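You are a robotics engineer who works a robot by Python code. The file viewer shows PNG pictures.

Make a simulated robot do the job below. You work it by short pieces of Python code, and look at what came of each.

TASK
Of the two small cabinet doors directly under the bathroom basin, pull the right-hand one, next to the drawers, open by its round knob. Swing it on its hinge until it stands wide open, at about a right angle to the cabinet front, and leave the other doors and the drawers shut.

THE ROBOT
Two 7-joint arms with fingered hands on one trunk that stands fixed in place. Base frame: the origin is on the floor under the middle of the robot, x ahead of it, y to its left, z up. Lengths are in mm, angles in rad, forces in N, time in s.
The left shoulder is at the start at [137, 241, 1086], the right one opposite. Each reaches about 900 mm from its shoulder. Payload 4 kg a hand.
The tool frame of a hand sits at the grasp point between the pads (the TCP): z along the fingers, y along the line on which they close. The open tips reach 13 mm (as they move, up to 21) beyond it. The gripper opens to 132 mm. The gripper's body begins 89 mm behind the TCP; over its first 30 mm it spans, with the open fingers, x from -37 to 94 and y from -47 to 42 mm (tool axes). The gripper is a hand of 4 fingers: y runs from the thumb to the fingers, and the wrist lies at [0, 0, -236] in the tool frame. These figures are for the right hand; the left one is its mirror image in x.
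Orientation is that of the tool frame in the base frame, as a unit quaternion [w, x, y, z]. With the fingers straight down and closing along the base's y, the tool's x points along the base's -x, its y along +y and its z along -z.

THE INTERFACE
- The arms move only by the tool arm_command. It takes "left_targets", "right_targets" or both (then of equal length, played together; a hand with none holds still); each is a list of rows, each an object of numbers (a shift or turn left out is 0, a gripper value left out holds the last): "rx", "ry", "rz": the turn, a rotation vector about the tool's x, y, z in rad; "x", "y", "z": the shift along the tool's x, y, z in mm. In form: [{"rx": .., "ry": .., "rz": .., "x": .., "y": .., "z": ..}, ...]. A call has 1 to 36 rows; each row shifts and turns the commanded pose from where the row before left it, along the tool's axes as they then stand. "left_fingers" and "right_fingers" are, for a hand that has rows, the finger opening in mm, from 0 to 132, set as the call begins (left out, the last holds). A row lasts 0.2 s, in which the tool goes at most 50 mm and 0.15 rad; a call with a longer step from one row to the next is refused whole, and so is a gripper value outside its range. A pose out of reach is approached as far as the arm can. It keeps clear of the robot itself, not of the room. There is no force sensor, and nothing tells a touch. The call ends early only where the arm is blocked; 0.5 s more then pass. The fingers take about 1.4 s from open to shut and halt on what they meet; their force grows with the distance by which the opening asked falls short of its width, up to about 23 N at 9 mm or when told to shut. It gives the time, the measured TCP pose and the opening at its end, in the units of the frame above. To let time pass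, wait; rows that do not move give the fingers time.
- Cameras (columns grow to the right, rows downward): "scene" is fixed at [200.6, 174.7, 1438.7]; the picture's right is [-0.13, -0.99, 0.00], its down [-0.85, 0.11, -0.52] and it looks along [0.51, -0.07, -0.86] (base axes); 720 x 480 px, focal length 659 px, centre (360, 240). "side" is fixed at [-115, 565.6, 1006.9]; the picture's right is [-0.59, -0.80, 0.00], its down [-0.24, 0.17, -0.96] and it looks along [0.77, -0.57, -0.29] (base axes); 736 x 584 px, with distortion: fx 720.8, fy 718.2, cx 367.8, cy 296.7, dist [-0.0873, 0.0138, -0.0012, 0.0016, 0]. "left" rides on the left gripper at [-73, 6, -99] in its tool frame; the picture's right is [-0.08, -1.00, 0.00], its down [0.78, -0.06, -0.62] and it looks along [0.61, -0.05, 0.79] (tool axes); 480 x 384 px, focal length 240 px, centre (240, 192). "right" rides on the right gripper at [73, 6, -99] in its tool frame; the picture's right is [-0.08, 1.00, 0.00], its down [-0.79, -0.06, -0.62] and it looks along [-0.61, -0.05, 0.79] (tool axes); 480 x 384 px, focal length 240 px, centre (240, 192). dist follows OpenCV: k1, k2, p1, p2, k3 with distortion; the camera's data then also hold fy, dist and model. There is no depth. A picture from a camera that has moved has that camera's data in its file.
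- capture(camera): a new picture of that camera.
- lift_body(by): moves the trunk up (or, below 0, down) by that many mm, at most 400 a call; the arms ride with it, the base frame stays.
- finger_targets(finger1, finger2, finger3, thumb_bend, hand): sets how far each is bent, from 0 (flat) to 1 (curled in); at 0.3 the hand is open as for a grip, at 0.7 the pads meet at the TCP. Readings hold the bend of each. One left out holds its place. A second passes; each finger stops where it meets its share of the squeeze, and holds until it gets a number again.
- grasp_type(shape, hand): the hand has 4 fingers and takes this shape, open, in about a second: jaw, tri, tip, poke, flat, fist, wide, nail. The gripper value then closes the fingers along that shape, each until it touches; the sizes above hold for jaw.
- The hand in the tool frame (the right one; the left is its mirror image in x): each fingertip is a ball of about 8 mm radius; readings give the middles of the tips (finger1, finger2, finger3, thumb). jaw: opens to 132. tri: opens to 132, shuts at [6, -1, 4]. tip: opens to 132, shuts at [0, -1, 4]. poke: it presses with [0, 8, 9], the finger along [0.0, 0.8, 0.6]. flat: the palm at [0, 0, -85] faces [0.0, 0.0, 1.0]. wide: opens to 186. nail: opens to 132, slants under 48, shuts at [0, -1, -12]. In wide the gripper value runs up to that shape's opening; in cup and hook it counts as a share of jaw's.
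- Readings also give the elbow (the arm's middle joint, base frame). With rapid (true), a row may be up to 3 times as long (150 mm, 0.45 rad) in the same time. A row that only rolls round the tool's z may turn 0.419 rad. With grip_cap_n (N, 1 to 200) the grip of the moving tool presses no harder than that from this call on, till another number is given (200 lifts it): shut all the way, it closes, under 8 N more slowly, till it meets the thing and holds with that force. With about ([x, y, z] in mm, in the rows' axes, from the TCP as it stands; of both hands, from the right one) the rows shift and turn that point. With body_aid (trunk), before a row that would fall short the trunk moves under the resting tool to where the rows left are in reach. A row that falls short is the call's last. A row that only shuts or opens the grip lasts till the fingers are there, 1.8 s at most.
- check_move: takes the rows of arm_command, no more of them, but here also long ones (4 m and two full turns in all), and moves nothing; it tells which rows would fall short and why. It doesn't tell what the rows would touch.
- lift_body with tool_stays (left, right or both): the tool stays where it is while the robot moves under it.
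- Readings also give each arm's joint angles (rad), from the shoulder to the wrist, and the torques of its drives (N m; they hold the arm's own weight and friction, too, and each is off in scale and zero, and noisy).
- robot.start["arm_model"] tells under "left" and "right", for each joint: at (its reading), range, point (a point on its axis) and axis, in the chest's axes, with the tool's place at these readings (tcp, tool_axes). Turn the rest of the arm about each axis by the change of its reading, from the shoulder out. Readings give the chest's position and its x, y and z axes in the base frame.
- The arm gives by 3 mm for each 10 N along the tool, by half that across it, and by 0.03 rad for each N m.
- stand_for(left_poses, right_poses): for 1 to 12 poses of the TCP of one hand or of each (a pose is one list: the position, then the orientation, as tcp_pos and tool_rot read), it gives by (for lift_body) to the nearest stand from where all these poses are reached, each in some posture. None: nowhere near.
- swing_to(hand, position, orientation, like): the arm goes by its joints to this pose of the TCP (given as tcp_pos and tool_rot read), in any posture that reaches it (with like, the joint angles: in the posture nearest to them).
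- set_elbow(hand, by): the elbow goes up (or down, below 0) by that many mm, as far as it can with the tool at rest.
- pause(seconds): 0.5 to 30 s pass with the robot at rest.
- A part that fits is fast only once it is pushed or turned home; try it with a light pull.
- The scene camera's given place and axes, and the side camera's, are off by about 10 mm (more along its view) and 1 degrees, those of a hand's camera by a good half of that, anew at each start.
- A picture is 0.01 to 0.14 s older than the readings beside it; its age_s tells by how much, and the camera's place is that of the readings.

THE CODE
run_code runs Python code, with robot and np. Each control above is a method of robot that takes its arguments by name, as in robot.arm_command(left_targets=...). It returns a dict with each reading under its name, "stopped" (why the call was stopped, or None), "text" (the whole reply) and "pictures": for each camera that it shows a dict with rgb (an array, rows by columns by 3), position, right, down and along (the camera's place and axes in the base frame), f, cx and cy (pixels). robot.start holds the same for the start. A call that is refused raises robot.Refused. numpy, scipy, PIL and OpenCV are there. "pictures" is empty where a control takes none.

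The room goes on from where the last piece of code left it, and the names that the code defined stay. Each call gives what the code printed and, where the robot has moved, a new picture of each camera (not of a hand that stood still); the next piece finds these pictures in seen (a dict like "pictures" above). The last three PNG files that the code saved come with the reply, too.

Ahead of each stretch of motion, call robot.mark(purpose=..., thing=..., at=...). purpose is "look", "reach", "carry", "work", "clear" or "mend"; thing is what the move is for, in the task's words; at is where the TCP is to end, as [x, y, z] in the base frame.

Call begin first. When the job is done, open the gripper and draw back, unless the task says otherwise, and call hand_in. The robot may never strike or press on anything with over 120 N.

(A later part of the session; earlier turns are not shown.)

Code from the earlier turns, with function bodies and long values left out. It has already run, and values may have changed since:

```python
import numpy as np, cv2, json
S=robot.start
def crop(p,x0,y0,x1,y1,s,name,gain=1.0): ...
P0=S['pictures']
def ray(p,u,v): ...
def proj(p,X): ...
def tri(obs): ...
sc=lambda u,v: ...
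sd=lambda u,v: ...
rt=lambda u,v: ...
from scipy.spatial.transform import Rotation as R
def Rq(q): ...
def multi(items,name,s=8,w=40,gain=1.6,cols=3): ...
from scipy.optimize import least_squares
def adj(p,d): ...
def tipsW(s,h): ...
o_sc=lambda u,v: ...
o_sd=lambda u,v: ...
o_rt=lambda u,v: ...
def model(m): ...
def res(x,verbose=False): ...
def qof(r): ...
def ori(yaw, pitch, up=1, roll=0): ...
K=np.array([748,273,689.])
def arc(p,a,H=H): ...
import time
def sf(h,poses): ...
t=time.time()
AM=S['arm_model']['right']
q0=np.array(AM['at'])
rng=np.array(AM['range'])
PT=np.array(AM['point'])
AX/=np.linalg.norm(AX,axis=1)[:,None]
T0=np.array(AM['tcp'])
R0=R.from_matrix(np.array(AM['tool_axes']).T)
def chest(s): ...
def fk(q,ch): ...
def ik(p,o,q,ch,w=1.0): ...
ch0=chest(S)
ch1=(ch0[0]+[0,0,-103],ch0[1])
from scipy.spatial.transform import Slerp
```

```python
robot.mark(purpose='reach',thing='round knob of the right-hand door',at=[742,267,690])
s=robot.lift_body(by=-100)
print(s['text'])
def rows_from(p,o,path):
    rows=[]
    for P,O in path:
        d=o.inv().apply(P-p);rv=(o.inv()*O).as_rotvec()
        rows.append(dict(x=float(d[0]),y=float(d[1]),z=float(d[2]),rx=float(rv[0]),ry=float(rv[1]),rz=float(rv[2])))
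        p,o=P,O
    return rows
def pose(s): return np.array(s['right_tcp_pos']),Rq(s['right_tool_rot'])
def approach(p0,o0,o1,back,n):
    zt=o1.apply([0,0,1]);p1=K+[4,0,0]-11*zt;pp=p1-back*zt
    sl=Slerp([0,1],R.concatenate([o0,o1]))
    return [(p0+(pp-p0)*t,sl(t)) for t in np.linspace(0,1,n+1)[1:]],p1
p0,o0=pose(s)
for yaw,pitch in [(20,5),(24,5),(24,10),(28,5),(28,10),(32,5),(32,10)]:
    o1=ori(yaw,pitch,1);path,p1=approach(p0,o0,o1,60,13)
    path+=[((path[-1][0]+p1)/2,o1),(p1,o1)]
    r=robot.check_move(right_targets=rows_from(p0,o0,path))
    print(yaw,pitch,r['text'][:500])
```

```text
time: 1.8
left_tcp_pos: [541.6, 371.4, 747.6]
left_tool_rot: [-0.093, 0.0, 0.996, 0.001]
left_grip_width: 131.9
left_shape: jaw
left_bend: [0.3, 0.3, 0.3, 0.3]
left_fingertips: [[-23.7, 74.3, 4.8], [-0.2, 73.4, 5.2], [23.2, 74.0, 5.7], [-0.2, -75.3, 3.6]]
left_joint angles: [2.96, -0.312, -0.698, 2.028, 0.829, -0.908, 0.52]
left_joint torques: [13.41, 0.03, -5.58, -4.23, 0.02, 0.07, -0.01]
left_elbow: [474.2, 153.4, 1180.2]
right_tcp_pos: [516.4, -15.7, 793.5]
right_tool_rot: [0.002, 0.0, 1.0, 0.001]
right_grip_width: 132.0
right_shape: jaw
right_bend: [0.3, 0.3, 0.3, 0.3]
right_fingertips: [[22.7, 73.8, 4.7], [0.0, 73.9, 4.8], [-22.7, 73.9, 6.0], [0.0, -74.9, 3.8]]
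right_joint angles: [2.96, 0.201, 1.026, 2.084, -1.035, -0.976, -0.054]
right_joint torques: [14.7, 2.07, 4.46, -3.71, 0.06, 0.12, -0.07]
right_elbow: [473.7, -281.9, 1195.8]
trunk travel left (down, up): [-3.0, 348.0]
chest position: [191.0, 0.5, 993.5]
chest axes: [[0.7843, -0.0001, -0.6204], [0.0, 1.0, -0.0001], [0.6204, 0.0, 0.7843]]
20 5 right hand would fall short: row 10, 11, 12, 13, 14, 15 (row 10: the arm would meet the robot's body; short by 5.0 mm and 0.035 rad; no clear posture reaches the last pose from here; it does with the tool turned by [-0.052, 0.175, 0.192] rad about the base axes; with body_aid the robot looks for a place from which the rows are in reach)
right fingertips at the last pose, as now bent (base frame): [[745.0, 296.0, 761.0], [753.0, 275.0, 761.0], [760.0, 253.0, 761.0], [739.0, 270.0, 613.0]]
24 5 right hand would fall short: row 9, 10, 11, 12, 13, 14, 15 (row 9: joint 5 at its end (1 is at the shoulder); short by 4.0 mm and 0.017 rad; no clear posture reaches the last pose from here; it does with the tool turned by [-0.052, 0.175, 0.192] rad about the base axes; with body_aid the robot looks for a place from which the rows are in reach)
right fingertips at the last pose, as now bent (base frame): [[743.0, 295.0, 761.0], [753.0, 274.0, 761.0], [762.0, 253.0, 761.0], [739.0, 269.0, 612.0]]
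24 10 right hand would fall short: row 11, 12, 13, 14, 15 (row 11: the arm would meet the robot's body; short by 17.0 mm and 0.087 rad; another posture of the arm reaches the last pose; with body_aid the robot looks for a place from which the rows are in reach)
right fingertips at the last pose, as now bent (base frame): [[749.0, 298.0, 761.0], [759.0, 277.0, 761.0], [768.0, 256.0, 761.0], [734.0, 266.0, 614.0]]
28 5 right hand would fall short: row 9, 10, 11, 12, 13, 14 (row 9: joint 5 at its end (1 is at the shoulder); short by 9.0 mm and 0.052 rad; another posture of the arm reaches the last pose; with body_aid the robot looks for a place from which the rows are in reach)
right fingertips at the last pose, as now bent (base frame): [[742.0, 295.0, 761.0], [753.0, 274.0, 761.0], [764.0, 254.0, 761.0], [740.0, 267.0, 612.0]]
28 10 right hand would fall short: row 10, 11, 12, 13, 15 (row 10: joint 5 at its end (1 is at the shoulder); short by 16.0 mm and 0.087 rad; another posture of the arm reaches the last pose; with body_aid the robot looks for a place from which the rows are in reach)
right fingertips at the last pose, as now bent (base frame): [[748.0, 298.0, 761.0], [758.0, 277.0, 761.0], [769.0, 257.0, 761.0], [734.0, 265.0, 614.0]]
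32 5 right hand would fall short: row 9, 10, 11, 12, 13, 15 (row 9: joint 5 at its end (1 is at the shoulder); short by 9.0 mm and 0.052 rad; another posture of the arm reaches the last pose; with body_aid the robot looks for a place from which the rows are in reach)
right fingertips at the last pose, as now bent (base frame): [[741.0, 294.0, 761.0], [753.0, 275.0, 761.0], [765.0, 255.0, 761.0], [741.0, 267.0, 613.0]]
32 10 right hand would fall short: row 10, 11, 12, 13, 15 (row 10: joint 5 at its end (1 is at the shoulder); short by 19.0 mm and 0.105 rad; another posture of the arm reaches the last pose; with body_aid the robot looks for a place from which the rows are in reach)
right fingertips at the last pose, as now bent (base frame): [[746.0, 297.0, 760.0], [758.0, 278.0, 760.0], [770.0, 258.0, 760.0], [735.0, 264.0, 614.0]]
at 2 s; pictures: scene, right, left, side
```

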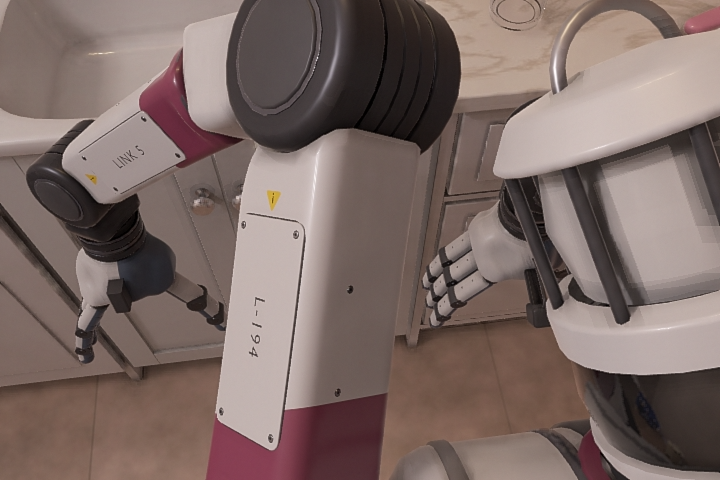

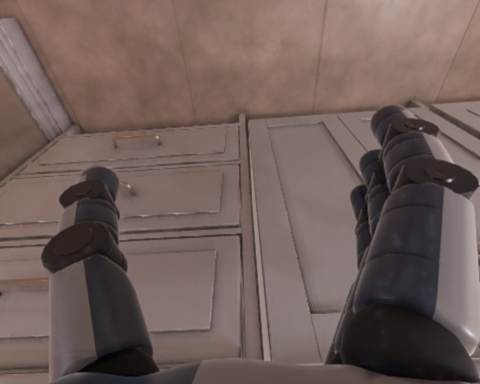

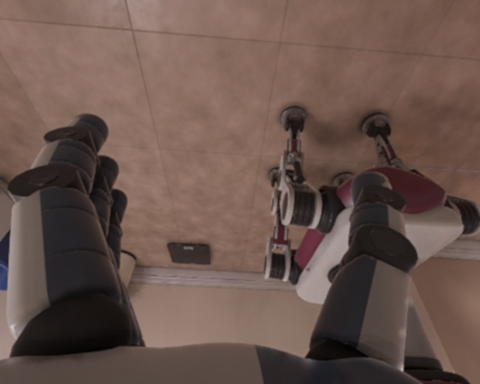

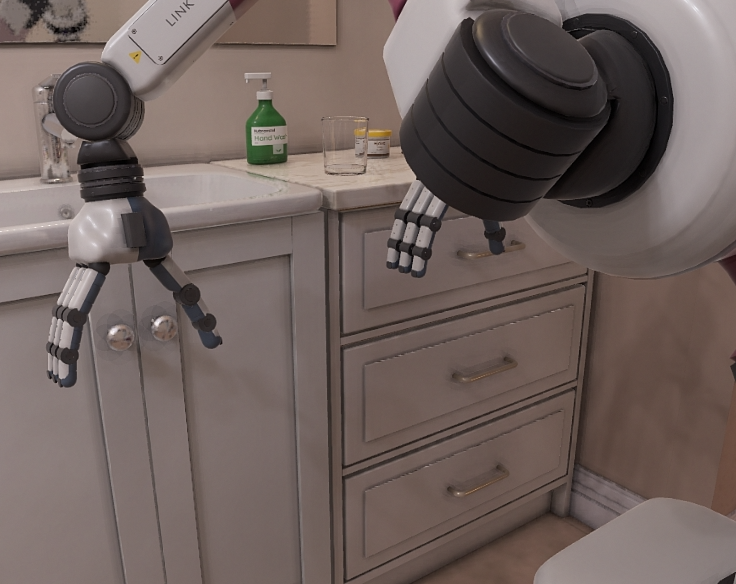

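```python
s1=s;ch=chest(s1);qr=np.array(s1['right_joint angles'])
print(fk(qr,ch)[0].round(1),s1['right_tcp_pos'])
for yaw,pitch in [(16,5),(20,0),(20,5),(20,10),(22,5),(24,0),(24,5),(24,10),(28,0),(28,5),(28,10),(32,5)]:
    o1=ori(yaw,pitch,1);zt=o1.apply([0,0,1]);p1=K+[4,0,0]-11*zt
    q,e=ik(p1,o1,np.array([2.0,-.3,.8,1.1,-.1,.8,-.8]),ch,w=.3)
    J=fk(q,ch)[2]
    print(yaw,pitch,q.round(2),round(e,1),J[3].round(0),J[5].round(0),sf('right',[(p1,o1)]))
```

```text
[516.4 -13.7 794. ] [516.4, -15.7, 793.5]
16 5 [ 1.77 -0.38  1.21  1.02 -0.33  1.25 -1.22] 0.0 [476. -87. 832.] [515. 205. 710.] None
20 0 [ 1.82 -0.38  1.06  1.02 -0.36  1.24 -1.05] 0.0 [482. -88. 842.] [520. 188. 689.] None
20 5 [ 1.9  -0.38  1.04  1.09 -0.2   1.23 -1.08] 0.0 [493. -89. 864.] [520. 189. 710.] None
20 10 [ 1.97 -0.38  1.03  1.13 -0.05  1.21 -1.1 ] 0.0 [500. -89. 884.] [523. 190. 732.] None
22 5 [ 1.95 -0.38  0.97  1.11 -0.16  1.21 -1.02] 0.0 [498. -90. 877.] [524. 181. 710.] None
24 0 [ 1.92 -0.38  0.93  1.07 -0.29  1.22 -0.94] 0.0 [494. -90. 866.] [526. 172. 689.] None
24 5 [ 1.99 -0.38  0.92  1.14 -0.14  1.19 -0.96] 0.0 [502. -90. 888.] [527. 173. 710.] None
24 10 [ 2.06 -0.38  0.93  1.19 -0.01  1.16 -1.  ] 0.0 [508. -90. 908.] [529. 174. 732.] 0.0
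28 0 [ 1.99 -0.38  0.84  1.12 -0.26  1.19 -0.84] 0.0 [502. -92. 885.] [534. 157. 689.] None
28 5 [ 2.06 -0.38  0.84  1.18 -0.13  1.15 -0.86] 0.0 [508. -92. 907.] [534. 157. 710.] None
28 10 [ 2.12 -0.37  0.86  1.23 -0.02  1.1  -0.92] 0.0 [513. -95. 923.] [537. 159. 732.] 0.0
32 5 [ 2.08 -0.35  0.83  1.21 -0.2   1.1  -0.83] 0.0 [ 515. -103.  911.] [543. 142. 710.] 0.0
at 2 s; pictures: scene, side
```

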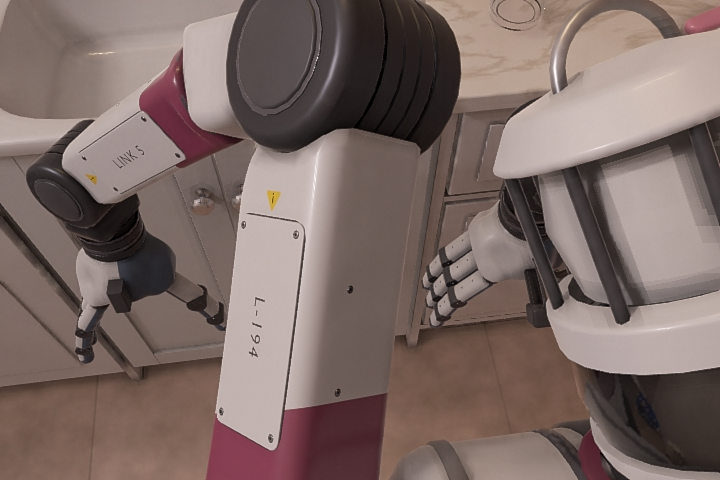

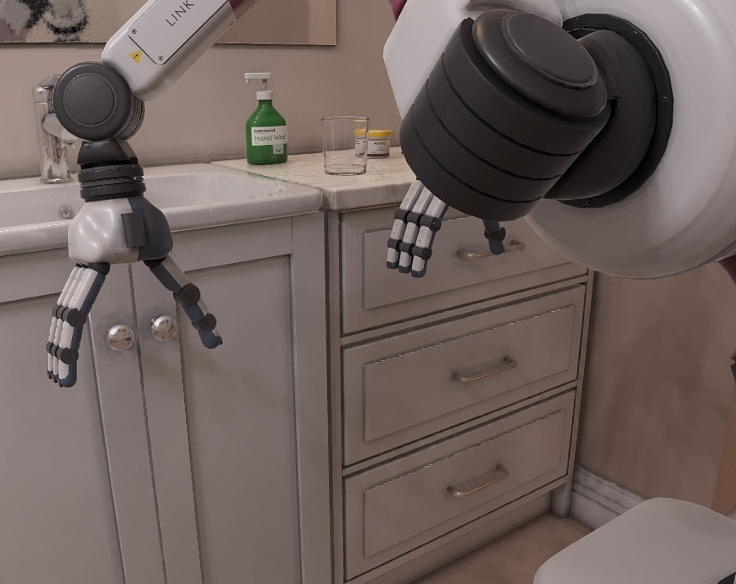

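```python
def lpose(s): return np.array(s['left_tcp_pos']),Rq(s['left_tool_rot'])
def ease(n):
    t=np.linspace(0,1,n+1)[1:]; return 0.6*t+0.4*(3*t*t-2*t**3)
def plan(yaw,pitch,back=60,n=18,LT=(500,560,760),fin=True,roll=0):
    o1=ori(yaw,pitch,1,roll);zt=o1.apply([0,0,1]);p1=K+[4,0,0]-11*zt;pp=p1-back*zt
    qp,e=ik(pp,o1,np.array([2.2,-.33,.8,1.4,-.1,1.2,-.8]),ch,w=.3)
    p0,o0=pose(s1)
    path=[fk(qr+(qp-qr)*t,ch)[:2] for t in ease(n)];path[-1]=(pp,o1)
    pl,ol=lpose(s1);LT=np.array(LT,float)
    tl=list(ease(9))+[1]*(n-9)
    lp=[(pl+(LT-pl)*t,ol) for t in tl]
    if fin:
        path+=[((pp+p1)/2,o1),(p1,o1)];lp+=[lp[-1]]*2
    return rows_from(p0,o0,path),rows_from(pl,ol,lp),path,qp
def mx(rows): return max(np.linalg.norm([r['x'],r['y'],r['z']]) for r in rows),max(np.linalg.norm([r['rx'],r['ry'],r['rz']]) for r in rows)
for yaw,pitch in [(20,5),(20,10),(24,5),(24,10),(28,5),(28,10),(32,5),(32,10)]:
    rr,lr,path,qp=plan(yaw,pitch)
    r=robot.check_move(right_targets=rr,left_targets=lr)
    print(yaw,pitch,np.round(mx(rr),2),qp.round(2),r['text'][:700],'\n')
print(np.array([p for p,o in path]).round(0))
```

```text
20 5 [39.1   0.15] [ 2.02 -0.38  0.91  1.36 -0.07  1.46 -0.98] right hand would fall short: row 13, 14, 15, 16, 17, 18, 19, 20 (row 13: the arm would meet the robot's body; short by 17.0 mm and 0.122 rad; no clear posture reaches the last pose from here; it does with the tool turned by [-0.052, 0.175, 0.192] rad about the base axes; with body_aid the robot looks for a place from which the rows are in reach)
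left fingertips at the last pose, as now bent (base frame): [[523.0, 634.0, 747.0], [500.0, 634.0, 752.0], [477.0, 634.0, 756.0], [500.0, 484.0, 752.0]]
right fingertips at the last pose, as now bent (base frame): [[745.0, 296.0, 761.0], [753.0, 274.0, 761.0], [761.0, 253.0, 761.0], [739.0, 269.0, 613.0]] 

20 10 [38.76  0.15] [ 2.1  -0.38  0.93  1.41  0.06  1.42 -0.99] right hand would fall short: row 13, 14, 15, 16, 17, 18, 19, 20 (row 13: joint 5 at its end (1 is at the shoulder); short by 19.0 mm and 0.122 rad; no clear posture reaches the last pose from here; it does with the tool turned by [-0.035, 0.192, 0.175] rad about the base axes; with body_aid the robot looks for a place from which the rows are in reach)
left fingertips at the last pose, as now bent (base frame): [[523.0, 634.0, 747.0], [500.0, 634.0, 752.0], [477.0, 634.0, 756.0], [500.0, 484.0, 752.0]]
right fingertips at the last pose, as now bent (base frame): [[751.0, 298.0, 760.0], [759.0, 277.0, 761.0], [766.0, 255.0, 761.0], [733.0, 267.0, 614.0]] 

24 5 [36.93  0.14] [ 2.11 -0.38  0.83  1.42 -0.05  1.41 -0.88] right hand would fall short: row 13, 14, 15, 16, 17, 18, 19, 20 (row 13: the arm would meet the robot's body; short by 10.0 mm and 0.07 rad; no clear posture reaches the last pose from here; it does with the tool turned by [-0.052, 0.175, 0.192] rad about the base axes; with body_aid the robot looks for a place from which the rows are in reach)
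left fingertips at the last pose, as now bent (base frame): [[523.0, 634.0, 747.0], [500.0, 634.0, 752.0], [477.0, 634.0, 756.0], [500.0, 484.0, 752.0]]
right fingertips at the last pose, as now bent (base frame): [[743.0, 295.0, 761.0], [753.0, 274.0, 761.0], [762.0, 253.0, 761.0], [739.0, 268.0, 613.0]] 

24 10 [36.51  0.14] [ 2.18 -0.38  0.86  1.47  0.07  1.36 -0.9 ] right hand would fall short: row 13, 14, 15, 16, 17, 18, 19, 20 (row 13: joint 5 at its end (1 is at the shoulder); short by 16.0 mm and 0.105 rad; another posture of the arm reaches the last pose; with body_aid the robot looks for a place from which the rows are in reach)
left fingertips at the last pose, as now bent (base frame): [[523.0, 634.0, 747.0], [500.0, 634.0, 752.0], [477.0, 634.0, 756.0], [500.0, 484.0, 752.0]]
right fingertips at the last pose, as now bent (base frame): [[749.0, 298.0, 760.0], [759.0, 277.0, 760.0], [768.0, 256.0, 760.0], [734.0, 266.0, 614.0]] 

28 5 [35.19  0.14] [ 2.15 -0.36  0.79  1.46 -0.09  1.36 -0.82] right hand would fall short: row 13, 14, 15, 16, 17, 18, 19, 20 (row 13: the arm would meet the robot's body; short by 5.0 mm and 0.035 rad; another posture of the arm reaches the last pose; with body_aid the robot looks for a place from which the rows are in reach)
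left fingertips at the last pose, as now bent (base frame): [[523.0, 634.0, 747.0], [500.0, 634.0, 752.0], [477.0, 634.0, 756.0], [500.0, 484.0, 752.0]]
right fingertips at the last pose, as now bent (base frame): [[742.0, 295.0, 761.0], [753.0, 274.0, 761.0], [763.0, 254.0, 761.0], [740.0, 268.0, 612.0]] 

28 10 [34.81  0.14] [ 2.21 -0.34  0.84  1.51  0.01  1.3  -0.86] right hand would fall short: row 13, 14, 15, 16, 17, 18, 19, 20 (row 13: joint 5 at its end (1 is at the shoulder); short by 6.0 mm and 0.035 rad; another posture of the arm reaches the last pose; with body_aid the robot looks for a place from which the rows are in reach)
left fingertips at the last pose, as now bent (base frame): [[523.0, 634.0, 747.0], [500.0, 634.0, 752.0], [477.0, 634.0, 756.0], [500.0, 484.0, 752.0]]
right fingertips at the last pose, as now bent (base frame): [[748.0, 298.0, 760.0], [758.0, 278.0, 760.0], [769.0, 257.0, 760.0], [734.0, 265.0, 614.0]] 

32 5 [33.66  0.13] [ 2.18 -0.32  0.77  1.5  -0.15  1.31 -0.78] right hand would fall short: row 14, 15, 16, 17, 18, 19, 20 (row 14: the arm would meet the robot's body; short by 9.0 mm and 0.07 rad; another posture of the arm reaches the last pose; with body_aid the robot looks for a place from which the rows are in reach)
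left fingertips at the last pose, as now bent (base frame): [[523.0, 634.0, 747.0], [500.0, 634.0, 752.0], [477.0, 634.0, 756.0], [500.0, 484.0, 752.0]]
right fingertips at the last pose, as now bent (base frame): [[740.0, 294.0, 761.0], [753.0, 275.0, 761.0], [765.0, 255.0, 761.0], [740.0, 267.0, 613.0]] 

32 10 [33.18  0.13] [ 2.24 -0.3   0.81  1.55 -0.05  1.24 -0.83] right hand would fall short: row 14, 15, 16, 17, 18, 20 (row 14: joint 5 at its end (1 is at the shoulder); short by 15.0 mm and 0.105 rad; another posture of the arm reaches the last pose; with body_aid the robot looks for a place from which the rows are in reach)
left fingertips at the last pose, as now bent (base frame): [[523.0, 634.0, 747.0], [500.0, 634.0, 752.0], [477.0, 634.0, 756.0], [500.0, 484.0, 752.0]]
right fingertips at the last pose, as now bent (base frame): [[746.0, 298.0, 760.0], [758.0, 278.0, 760.0], [770.0, 259.0, 760.0], [735.0, 263.0, 614.0]] 

[[511.   9. 785.]
 [506.  35. 776.]
 [503.  65. 768.]
 [501.  97. 762.]
 [503. 129. 758.]
 [509. 162. 755.]
 [519. 192. 753.]
 [533. 220. 751.]
 [551. 242. 749.]
 [572. 260. 747.]
 [594. 271. 743.]
 [616. 277. 738.]
 [636. 277. 732.]
 [654. 273. 725.]
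 [669. 266. 719.]
 [680. 256. 712.]
 [688. 246. 706.]
 [693. 236. 701.]
 [718. 252. 696.]
 [743. 267. 691.]]
at 2 s; pictures: scene, side
```

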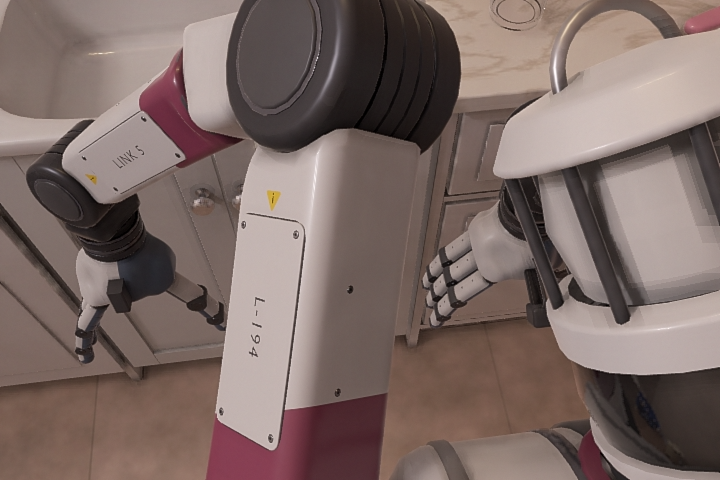

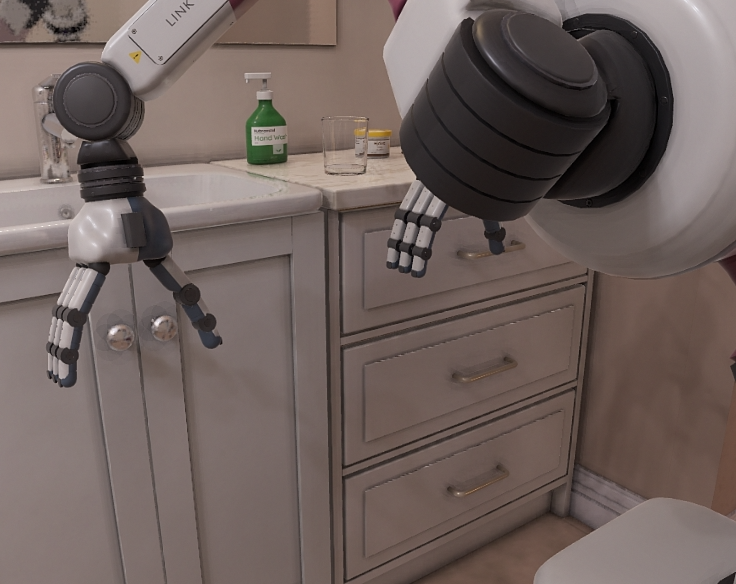

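```python
def par_roll(yaw,pitch):
    o=ori(yaw,pitch,1);m=o.as_matrix()
    return np.degrees(np.arctan(m[0,1]/m[0,0]))
for yaw,pitch in [(26,10),(28,10),(28,12),(30,10)]:
    roll=par_roll(yaw,pitch);o1=ori(yaw,pitch,1,roll);zt=o1.apply([0,0,1]);p1=K+[4,0,0]-11*zt
    print(yaw,pitch,round(roll,1),o1.as_matrix()[0].round(3),[sf('right',[(p1-b*zt,o1)]) for b in (-8,0,30,60)],[sf('right',[(p1+d,o1)]) for d in ([0,8,0],[0,0,-8],[8,8,-8])])
yaw,pitch=28,10;roll=par_roll(yaw,pitch);o1=ori(yaw,pitch,1,roll);zt=o1.apply([0,0,1]);p1=K+[4,0,0]-11*zt;pp=p1-60*zt
qp,e=ik(pp,o1,np.array([2.2,-.33,.8,1.4,-.1,1.2,-.8]),ch,w=.3);print(qp.round(2),e,pp)
box=np.array([[x,y,z] for x in(-40,40) for y in(-85,111) for z in(-138,13)]+[[110,6,-99]])
for t in np.linspace(0,1,11):
    P,O,J=fk(qr+(qp-qr)*t,ch);B=P+O.apply(box)
    print(round(t,1),P.round(0),B.max(0).round(0),B.min(0).round(0))
pl,ol=lpose(s1)
LT=np.array([490,560,750.])
lp=[(pl+(LT-pl)*t,ol) for t in ease(7)]
lr=rows_from(pl,ol,lp);print(mx(lr),robot.check_move(left_targets=lr)['text'])
```

```text
26 10 -19.6 [-0.465 -0.     0.885] [0.0, 0.0, 0.0, 0.0] [0.0, 0.0, None]
28 10 -18.1 [-0.494 -0.     0.87 ] [0.0, 0.0, 0.0, 0.0] [0.0, 0.0, 0.0]
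28 12 -21.4 [-0.504  0.     0.864] [0.0, 0.0, 0.0, 0.0] [0.0, 0.0, 0.0]
30 10 -16.7 [-0.522  0.     0.853] [0.0, 0.0, 0.0, 0.0] [0.0, 0.0, 0.0]
[ 2.26 -0.38  0.78  1.51  0.06  1.3  -1.11] 0.0002047577024726543 [690.26311192 240.17391433 701.32902061]
0.0 [516. -14. 794.] [557.  97. 932.] [406. -99. 781.]
0.1 [504.  49. 772.] [558. 161. 934.] [404. -64. 738.]
0.2 [500. 110. 760.] [563. 218. 935.] [406. -25. 708.]
0.3 [508. 166. 753.] [575. 264. 934.] [413.  16. 688.]
0.4 [526. 213. 749.] [589. 301. 929.] [425.  54. 674.]
0.5 [554. 250. 746.] [611. 329. 919.] [441.  84. 665.]
0.6 [586. 274. 740.] [646. 345. 905.] [460. 108. 658.]
0.7 [621. 284. 733.] [677. 351. 888.] [483. 122. 648.]
0.8 [652. 281. 723.] [702. 348. 874.] [506. 127. 634.]
0.9 [676. 265. 712.] [717. 336. 858.] [529. 124. 620.]
1.0 [690. 240. 701.] [721. 318. 841.] [550. 114. 607.]
(np.float64(33.408168734010566), np.float64(0.0)) every row is in reach
left fingertips at the last pose, as now bent (base frame): [[513.0, 633.0, 737.0], [490.0, 633.0, 742.0], [468.0, 633.0, 746.0], [490.0, 483.0, 743.0]]
at 2 s; pictures: scene, side
```

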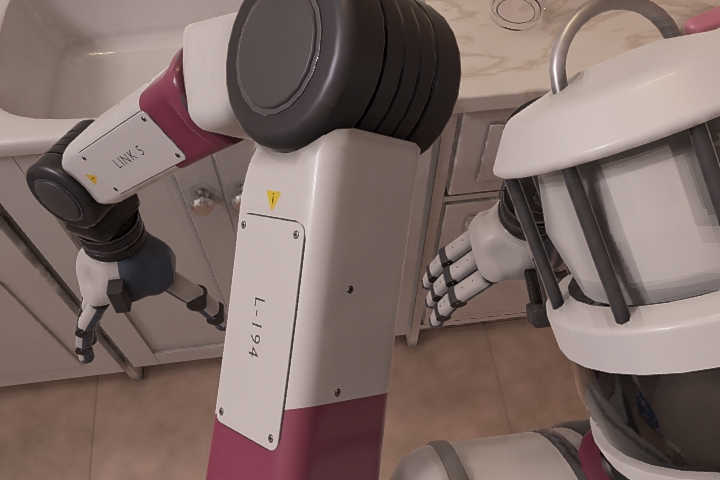

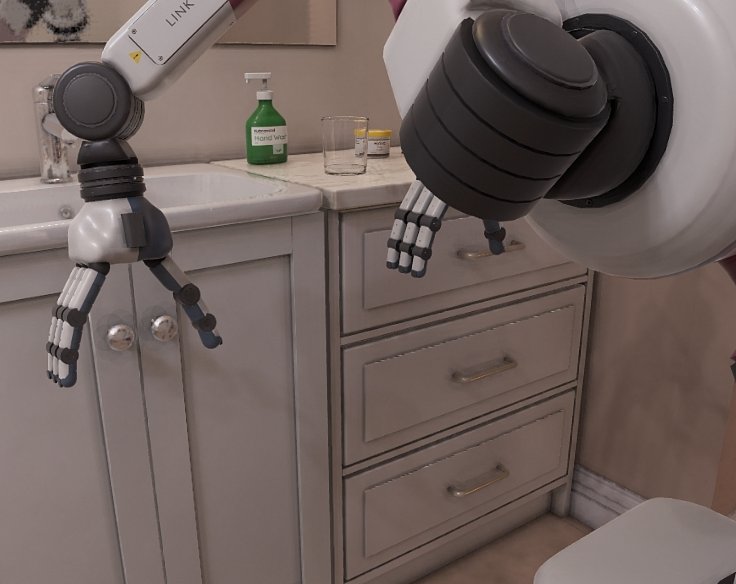

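```python
robot.mark(purpose='clear',thing='left hand, out of the way of the door and the right hand',at=LT.tolist())
s=robot.arm_command(left_targets=lr);print(s['stopped'],s['left_tcp_pos'],s['left_elbow'])
if s['stopped'] is None:
    robot.mark(purpose='reach',thing='round knob of the right-hand door',at=p1.round(0).tolist())
    s=robot.grasp_type(shape='tip',hand='right')
    s=robot.swing_to(hand='right',position=pp.tolist(),orientation=qof(o1),like=qp.tolist())
    print(s['text'])
s2=s
```

```text
None [490.6, 558.1, 746.7] [513.0, 281.8, 1134.8]
Traceback (most recent call last):
  File "code12", line 7, in <module>
    s=robot.swing_to(hand='right',position=pp.tolist(),orientation=qof(o1),like=qp.tolist())
Refused: it found no way there; nothing moved
at 5 s; pictures: scene, left, side
```

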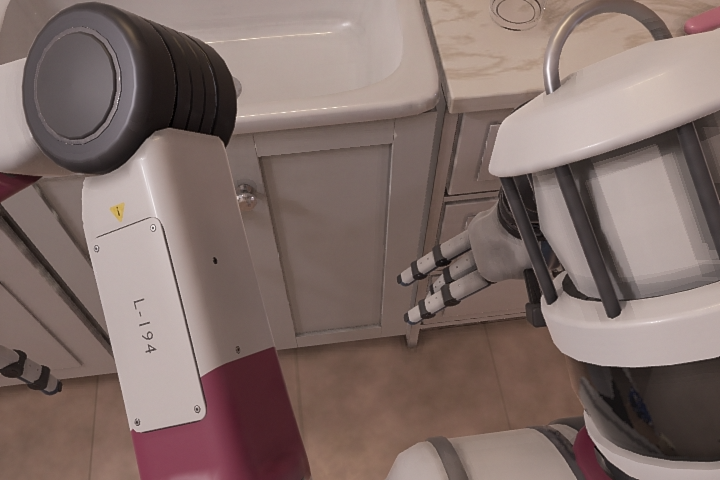

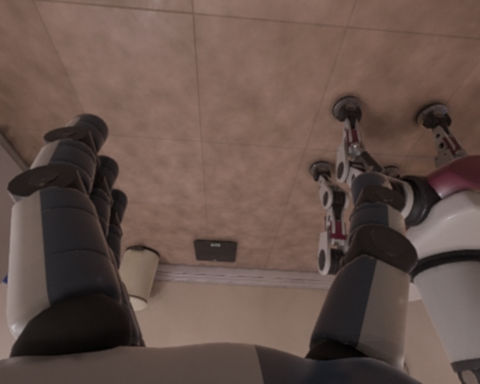

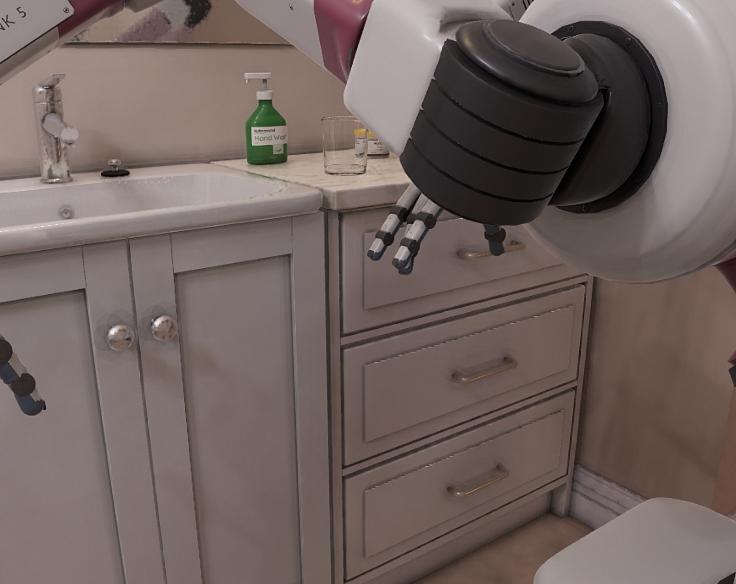

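```python
print(s['text'])
s2=s;ch=chest(s2);qr=np.array(s2['right_joint angles']);p0,o0=pose(s2)
print(fk(qr,ch)[0].round(1))
for yaw,pitch in [(28,10),(30,10),(32,10),(32,15),(35,10)]:
    roll=par_roll(yaw,pitch);o=ori(yaw,pitch,1,roll);z=o.apply([0,0,1]);p=K+[4,0,0]-11*z
    for b in (0,60):
        r=robot.check_move(right_targets=rows_from(p0,o0,[(p-b*z,o)]))
        print(yaw,pitch,b,sf('right',[(p-b*z,o)]),r['text'].split('\n')[0][:330])
```

```text
time: 5.3
left_tcp_pos: [490.7, 558.3, 746.6]
left_tool_rot: [-0.095, 0.0, 0.995, 0.001]
left_grip_width: 131.9
left_shape: jaw
left_bend: [0.3, 0.3, 0.3, 0.3]
left_fingertips: [[-23.7, 74.3, 4.8], [-0.2, 73.4, 5.2], [23.2, 74.0, 5.7], [-0.2, -75.3, 3.6]]
left_joint angles: [2.772, 0.037, -1.093, 1.817, 0.888, -1.025, 0.096]
left_joint torques: [13.76, -3.47, -6.97, -3.91, -0.07, 0.12, -0.05]
left_elbow: [513.0, 281.8, 1134.8]
right_tcp_pos: [517.1, -14.1, 792.9]
right_tool_rot: [0.0, 0.0, 1.0, 0.001]
right_grip_width: 132.1
right_shape: tip
right_bend: [0.03, 0.3, 0.03, 0.26]
right_fingertips: [[23.0, 101.2, -11.9], [0.0, 73.9, 4.8], [-23.0, 100.6, -10.9], [-0.4, -76.5, 4.1]]
right_joint angles: [2.979, 0.202, 1.031, 2.087, -1.025, -0.981, -0.058]
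right_joint torques: [15.34, 2.33, 4.78, -3.41, 0.0, 0.09, -0.05]
right_elbow: [475.2, -285.6, 1190.7]
trunk travel left (down, up): [-3.0, 348.0]
chest position: [194.5, -0.3, 988.8]
chest axes: [[0.7758, 0.0, -0.631], [0.0, 1.0, 0.0], [0.631, 0.0, 0.7758]]
[517.1 -14.5 791.6]
28 10 0 0.0 right hand would fall short: row 1 (row 1: the arm would meet the robot's body; short by 82.0 mm and 0.332 rad; another posture of the arm reaches the last pose; with body_aid the robot looks for a place from which the rows are in reach)
28 10 60 0.0 right hand would fall short: row 1 (row 1: the arm would meet the robot's body; short by 69.0 mm and 0.332 rad; another posture of the arm reaches the last pose; with body_aid the robot looks for a place from which the rows are in reach)
30 10 0 0.0 right hand would fall short: row 1 (row 1: joint 5 at its end (1 is at the shoulder); short by 89.0 mm and 0.367 rad; another posture of the arm reaches the last pose; with body_aid the robot looks for a place from which the rows are in reach)
30 10 60 0.0 right hand would fall short: row 1 (row 1: joint 5 at its end (1 is at the shoulder); short by 82.0 mm and 0.401 rad; another posture of the arm reaches the last pose; with body_aid the robot looks for a place from which the rows are in reach)
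32 10 0 0.0 right hand would fall short: row 1 (row 1: joint 5 at its end (1 is at the shoulder); short by 91.0 mm and 0.384 rad; another posture of the arm reaches the last pose; with body_aid the robot looks for a place from which the rows are in reach)
32 10 60 0.0 right hand would fall short: row 1 (row 1: joint 5 at its end (1 is at the shoulder); short by 86.0 mm and 0.419 rad; another posture of the arm reaches the last pose; with body_aid the robot looks for a place from which the rows are in reach)
32 15 0 0.0 right hand would fall short: row 1 (row 1: the arm would meet the robot's body; short by 67.0 mm and 0.244 rad; another posture of the arm reaches the last pose; with body_aid the robot looks for a place from which the rows are in reach)
32 15 60 0.0 right hand would fall short: row 1 (row 1: the arm would meet the robot's body; short by 58.0 mm and 0.262 rad; another posture of the arm reaches the last pose; with body_aid the robot looks for a place from which the rows are in reach)
35 10 0 0.0 right hand would fall short: row 1 (row 1: joint 5 at its end (1 is at the shoulder); short by 99.0 mm and 0.419 rad; another posture of the arm reaches the last pose; with body_aid the robot looks for a place from which the rows are in reach)
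35 10 60 0.0 right hand would fall short: row 1 (row 1: joint 5 at its end (1 is at the shoulder); short by 89.0 mm and 0.436 rad; another posture of the arm reaches the last pose; with body_aid the robot looks for a place from which the rows are in reach)
at 5 s; pictures: scene, side
```

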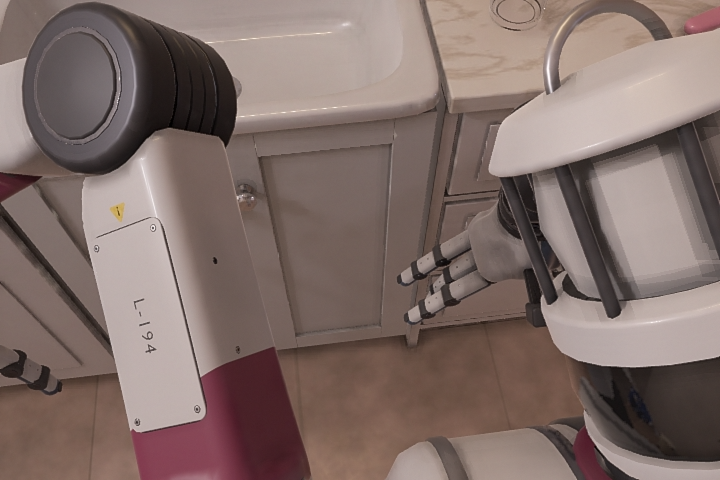

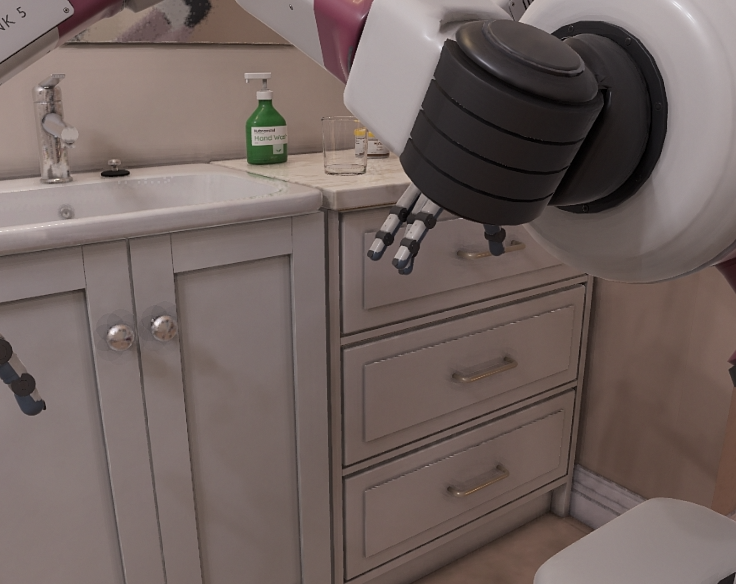

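```python
yaw,pitch=29,10;roll=par_roll(yaw,pitch);o1=ori(yaw,pitch,1,roll);zt=o1.apply([0,0,1]);p1=K+[4,0,0]-11*zt;pp=p1-60*zt
qp,e=ik(pp,o1,np.array([2.2,-.33,.8,1.4,-.1,1.2,-.8]),ch,w=.3);print(qp.round(2))
def fam(bias,n=18,lead=1.0,fin=True):
    path=[]
    for t in np.linspace(0,1,n+1)[1:]:
        q=qr+(qp-qr)*t
        q[5]=qr[5]+(qp[5]-qr[5])*(1-(1-t)**lead)
        P,O,J=fk(q,ch)
        Wr=J[5]; ax=np.cross(J[5]-J[4],[0,0,1.]); 
        # bend the hand sideways about the wrist: axis at right angles to the forearm and joint 6
        f=(fk(q,ch)[2][5]-fk(q,ch)[2][3]);f/=np.linalg.norm(f)
        q2=q.copy();q2[5]+=.01;a6=(fk(q2,ch)[1]*O.inv()).as_rotvec()/.01
        side=np.cross(f,a6);side/=np.linalg.norm(side)
        D=R.from_rotvec(side*bias*np.sin(np.pi*t))
        path.append((Wr+D.apply(P-Wr),D*O))
    path[-1]=(pp,o1)
    if fin: path+=[((pp+p1)/2,o1),(p1,o1)]
    return path
t=time.time()
for bias in np.arange(-.5,.51,.1):
    rr=rows_from(p0,o0,fam(bias))
    r=robot.check_move(right_targets=rr)
    print(round(bias,2),np.round(mx(rr),2),r['text'].split('\n')[0][:170])
print(time.time()-t, r.keys())
```

```text
[ 2.3  -0.38  0.78  1.54  0.06  1.3  -1.08]
-0.5 [42.61  0.19] right hand would fall short: row 20 (row 20: the arm would meet the robot's body; short by 20.0 mm and 0.0 rad; another posture of the arm reaches the last pose; with bod
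-0.4 [41.49  0.17] right hand would fall short: row 20 (row 20: the arm would meet the robot's body; short by 9.0 mm and 0.0 rad; another posture of the arm reaches the last pose; with body
-0.3 [40.45  0.16] right hand would fall short: row 20 (row 20: the arm would meet the robot's body; short by 10.0 mm and 0.0 rad; another posture of the arm reaches the last pose; with bod
-0.2 [39.51  0.15] right hand would fall short: row 20 (row 20: the arm would meet the robot's body; short by 7.0 mm and 0.0 rad; another posture of the arm reaches the last pose; with body
-0.1 [38.67  0.14] right hand would fall short: row 14, 15, 16, 17, 18, 19, 20 (row 14: joint 5 at its end (1 is at the shoulder); short by 6.0 mm and 0.035 rad; another posture of the arm 
-0.0 [37.93  0.13] right hand would fall short: row 14, 15, 16, 17, 18 (row 14: joint 5 at its end (1 is at the shoulder); short by 13.0 mm and 0.087 rad; another posture of the arm reaches
0.1 [37.31  0.12] right hand would fall short: row 14, 15, 16, 17, 18 (row 14: joint 5 at its end (1 is at the shoulder); short by 13.0 mm and 0.087 rad; another posture of the arm reaches
0.2 [36.8   0.12] right hand would fall short: row 13, 14, 15, 16, 17, 18 (row 13: joint 5 at its end (1 is at the shoulder); short by 4.0 mm and 0.017 rad; another posture of the arm reac
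0.3 [36.42  0.12] right hand would fall short: row 13, 14, 15, 16, 17, 18 (row 13: joint 5 at its end (1 is at the shoulder); short by 4.0 mm and 0.035 rad; another posture of the arm reac
0.4 [36.17  0.12] right hand would fall short: row 13, 14, 15, 16, 17, 18 (row 13: joint 5 at its end (1 is at the shoulder); short by 3.0 mm and 0.017 rad; another posture of the arm reac
0.5 [36.05  0.12] right hand would fall short: row 14, 15, 16, 17, 18 (row 14: joint 5 at its end (1 is at the shoulder); short by 11.0 mm and 0.087 rad; another posture of the arm reaches
4.775084018707275 dict_keys(['stopped', 'text', 'right hand would fall short', 'right fingertips at the last pose, as now bent (base frame)', 'pictures'])
at 5 s; pictures: scene, side
```

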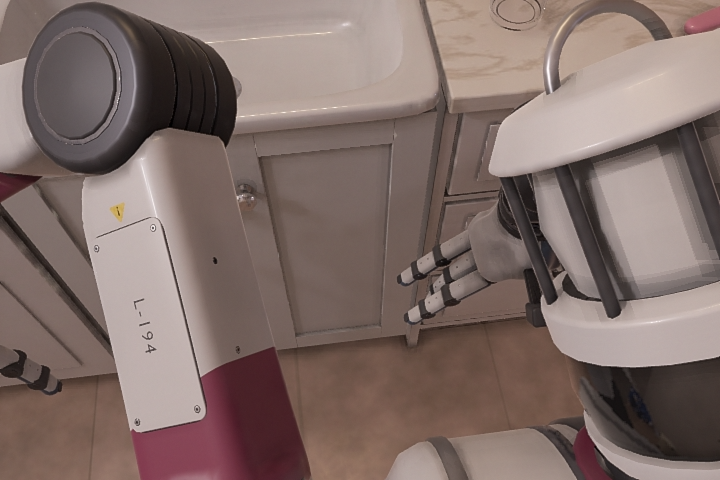

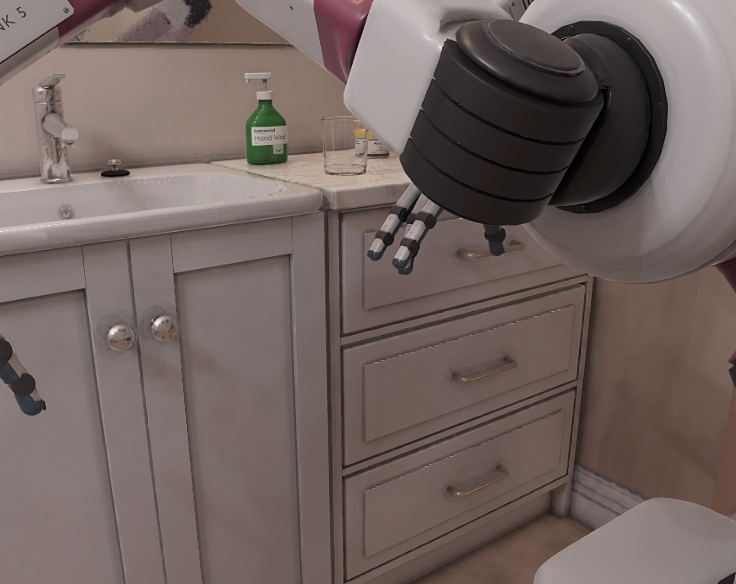

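```python
def setup(yaw_,pitch_,back=60):
    global o1,zt,p1,pp,qp,roll
    roll=par_roll(yaw_,pitch_);o1=ori(yaw_,pitch_,1,roll);zt=o1.apply([0,0,1]);p1=K+[4,0,0]-11*zt;pp=p1-back*zt
    qp,e=ik(pp,o1,np.array([2.2,-.28,.8,1.4,-.1,1.2,-.8]),ch,w=.3)
def swingpath(p1,o1,angs,relax=18,H=H,a0=0):
    C=p1+o1.apply([0,0,11]);out=[]
    for a in angs:
        u=np.clip((a-10)/60,0,1);u=u*u*(3-2*u)
        O=R.from_euler('z',a,degrees=True)*o1*R.from_euler('y',-relax*u,degrees=True)
        out.append((arc(C,a,H)-O.apply([0,0,11]),O))
    return out
for yaw,pitch in [(29,10),(29,14),(31,6),(31,10),(31,14),(33,6),(33,10),(35,10)]:
    setup(yaw,pitch)
    for bias in (-.25,-.35):
        path=fam(bias,n=18)+swingpath(p1,o1,np.arange(7.5,91,7.5))
        r=robot.check_move(right_targets=rows_from(p0,o0,path))
        print(yaw,pitch,bias,r['text'].split('\n')[0][:150])
print(path[-1][1].apply([0,0,1]))
setup(31,10);print(np.array([p for p,o in fam(-.3)]).round(0))
```

```text
29 10 -0.25 every row is in reach
29 10 -0.35 right hand would fall short: row 20 (row 20: the arm would meet the robot's body; short by 9.0 mm and 0.0 rad; another posture of the arm reaches the 
29 14 -0.25 right hand would fall short: row 14 (row 14: the arm would meet the robot's body; short by 10.0 mm and 0.052 rad; another posture of the arm reaches t
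29 14 -0.35 right hand would fall short: row 20 (row 20: the arm would meet the robot's body; short by 20.0 mm and 0.0 rad; another posture of the arm reaches the
31 6 -0.25 every row is in reach
31 6 -0.35 every row is in reach
31 10 -0.25 every row is in reach
31 10 -0.35 every row is in reach
31 14 -0.25 right hand would fall short: row 15, 16, 17, 18, 19, 20, 21, 22, 23 (row 15: joint 5 at its end (1 is at the shoulder); short by 16.0 mm and 0.087 rad
31 14 -0.35 every row is in reach
33 6 -0.25 every row is in reach
33 6 -0.35 every row is in reach
33 10 -0.25 every row is in reach
33 10 -0.35 every row is in reach
35 10 -0.25 every row is in reach
35 10 -0.35 every row is in reach
[-0.29893516  0.94983819 -0.09189766]
[[502.  20. 779.]
 [487.  54. 771.]
 [475.  88. 767.]
 [466. 122. 767.]
 [461. 155. 770.]
 [462. 186. 774.]
 [469. 215. 778.]
 [482. 240. 782.]
 [500. 262. 783.]
 [522. 279. 781.]
 [547. 290. 777.]
 [574. 297. 769.]
 [601. 298. 758.]
 [626. 293. 746.]
 [649. 284. 734.]
 [668. 271. 721.]
 [682. 255. 710.]
 [692. 237. 701.]
 [717. 252. 696.]
 [743. 267. 691.]]
at 5 s; pictures: scene, side
```

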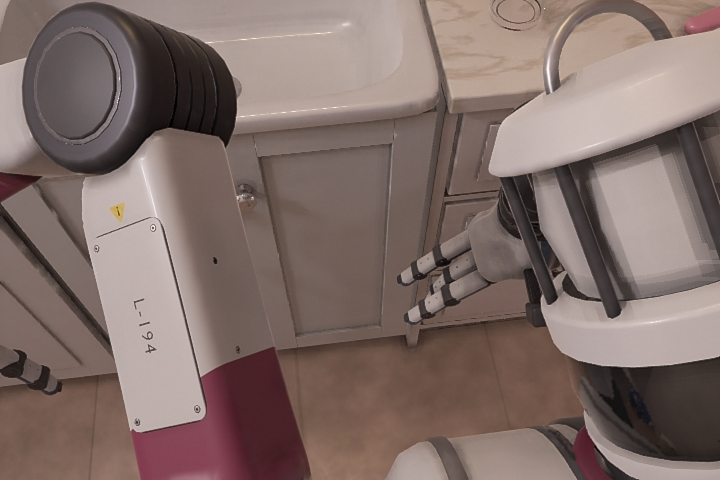

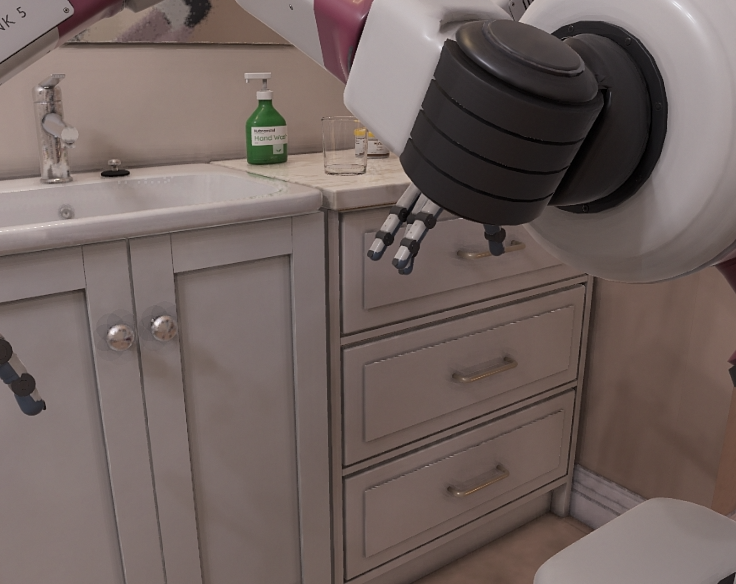

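```python
setup(32,8)
def fam2(bias,blend,n=18,fin=True):
    base=fam(bias,n=n,fin=False);out=[]
    for (P,O),t in zip(base,np.linspace(0,1,n+1)[1:]):
        out.append((P*(1-blend)+blend*(p0+(pp-p0)*t),O))
    if fin: out+=[((pp+p1)/2,o1),(p1,o1)]
    return out
for blend in (0.5,0.75,1.0):
    for bias in (0,-.1,-.2,-.3,-.4,-.5):
        path=fam2(bias,blend)
        rr=rows_from(p0,o0,path+swingpath(p1,o1,np.arange(15,91,15)))
        r=robot.check_move(right_targets=rr)
        print(blend,bias,np.round(mx(rr[:18]),3),r['text'].split('\n')[0][:130])
```

```text
0.5 0 [25.652  0.125] right hand would fall short: row 16 (row 16: the arm would meet the robot's body; short by 12.0 mm and 0.105 rad; another posture 
0.5 -0.1 [25.679  0.134] right hand would fall short: row 17 (row 17: the arm would meet the robot's body; short by 12.0 mm and 0.122 rad; another posture 
0.5 -0.2 [25.746  0.144] every row is in reach
0.5 -0.3 [25.853  0.156] right hand would fall short: row 20 (row 20: the arm would meet the robot's body; short by 19.0 mm and 0.0 rad; another posture of
0.5 -0.4 [26.     0.168] every row is in reach
0.5 -0.5 [26.185  0.182] every row is in reach
0.75 0 [20.969  0.125] right hand would fall short: row 17 (row 17: the arm would meet the robot's body; short by 7.0 mm and 0.07 rad; another posture of
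0.75 -0.1 [20.844  0.134] right hand would fall short: row 18 (row 18: the arm would meet the robot's body; short by 12.0 mm and 0.122 rad; another posture 
0.75 -0.2 [20.726  0.144] every row is in reach
0.75 -0.3 [20.617  0.156] right hand would fall short: row 20 (row 20: the arm would meet the robot's body; short by 9.0 mm and 0.0 rad; another posture of 
0.75 -0.4 [20.516  0.168] every row is in reach
0.75 -0.5 [20.766  0.182] every row is in reach
1.0 0 [17.741  0.125] right hand would fall short: row 17 (row 17: the arm would meet the robot's body; short by 8.0 mm and 0.052 rad; another posture o
1.0 -0.1 [17.741  0.134] right hand would fall short: row 18 (row 18: the arm would meet the robot's body; short by 9.0 mm and 0.07 rad; another posture of
1.0 -0.2 [17.741  0.144] right hand would fall short: row 20 (row 20: the arm would meet the robot's body; short by 10.0 mm and 0.0 rad; another posture of
1.0 -0.3 [17.741  0.156] every row is in reach
1.0 -0.4 [17.741  0.168] every row is in reach
1.0 -0.5 [17.741  0.182] every row is in reach
at 5 s; pictures: scene, side
```

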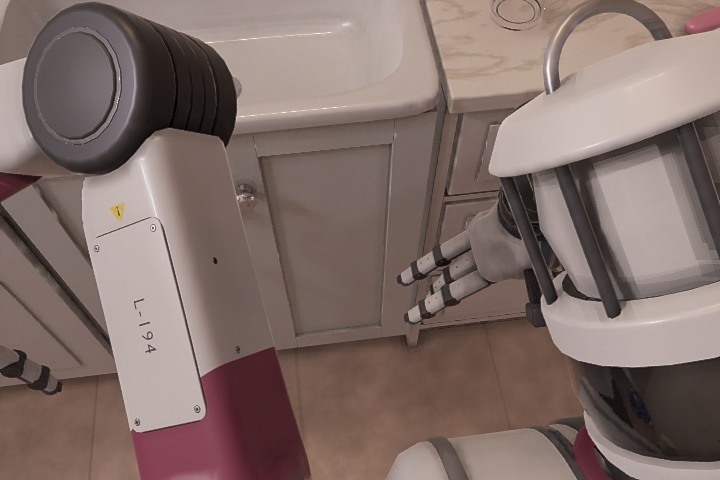

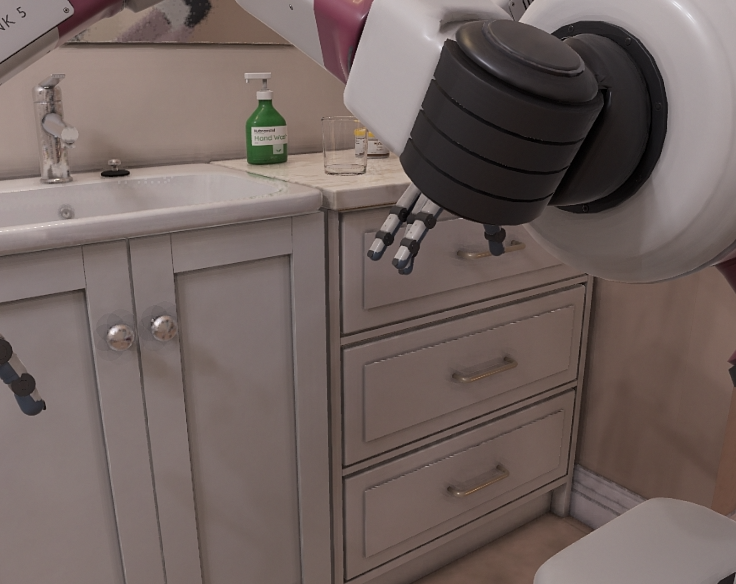

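```python
ok={}
for bias in (-.35,-.4,-.45):
    path=fam2(bias,1.0,n=22)
    rr=rows_from(p0,o0,path+swingpath(p1,o1,np.arange(15,91,15)))
    r=robot.check_move(right_targets=rr);ok[bias]=r['text'].startswith('every')
    print(bias,np.round(mx(rr[:22]),3),r['text'].split('\n')[0][:150])
path=fam2(-.4,1.0,n=22,fin=False);rr=rows_from(p0,o0,path)
xmax=max((P+O.apply(box))[:,0].max() for P,O in path);print('xmax',xmax)
if ok[-.4] and mx(rr)[1]<.15 and xmax<730:
    robot.mark(purpose='reach',thing='round knob of the right-hand door',at=p1.round(0).tolist())
    s=robot.arm_command(right_targets=rr,right_fingers=66)
    print(s['text']);s3=s
```

```text
-0.35 [14.516  0.133] every row is in reach
-0.4 [14.516  0.138] every row is in reach
-0.45 [14.516  0.143] every row is in reach
xmax 725.0080413878107
time: 10.2
left_tcp_pos: [490.8, 558.1, 746.8]
left_tool_rot: [-0.095, 0.0, 0.995, 0.001]
left_grip_width: 131.9
left_shape: jaw
left_bend: [0.3, 0.3, 0.3, 0.3]
left_fingertips: [[-23.7, 74.3, 4.8], [-0.2, 73.4, 5.2], [23.2, 74.0, 5.7], [-0.2, -75.3, 3.6]]
left_joint angles: [2.758, 0.038, -1.086, 1.812, 0.89, -1.021, 0.099]
left_joint torques: [13.94, -3.05, -7.34, -3.86, -0.12, 0.02, -0.03]
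left_elbow: [512.4, 285.1, 1134.2]
right_tcp_pos: [692.7, 236.3, 698.0]
right_tool_rot: [0.38, 0.29, 0.695, 0.537]
right_grip_width: 66.2
right_shape: tip
right_bend: [0.03, 0.5, 0.03, 0.5]
right_fingertips: [[22.6, 99.4, -8.9], [0.4, 40.8, 5.4], [-23.3, 98.8, -8.5], [0.0, -42.7, 3.7]]
right_joint angles: [1.883, -0.089, 1.176, 1.532, -0.367, 1.178, -1.468]
right_joint torques: [16.77, -3.29, 7.28, 1.31, -0.88, 0.4, -0.07]
right_elbow: [521.8, -181.7, 849.6]
right joints allow a turn about the tool's z of: [3.491, -1.047]
trunk travel left (down, up): [-3.0, 348.0]
chest position: [191.4, 0.4, 991.8]
chest axes: [[0.7814, 0.0002, -0.624], [0.0, 1.0, 0.0002], [0.624, -0.0002, 0.7814]]
at 10 s; pictures: scene, right, side
```

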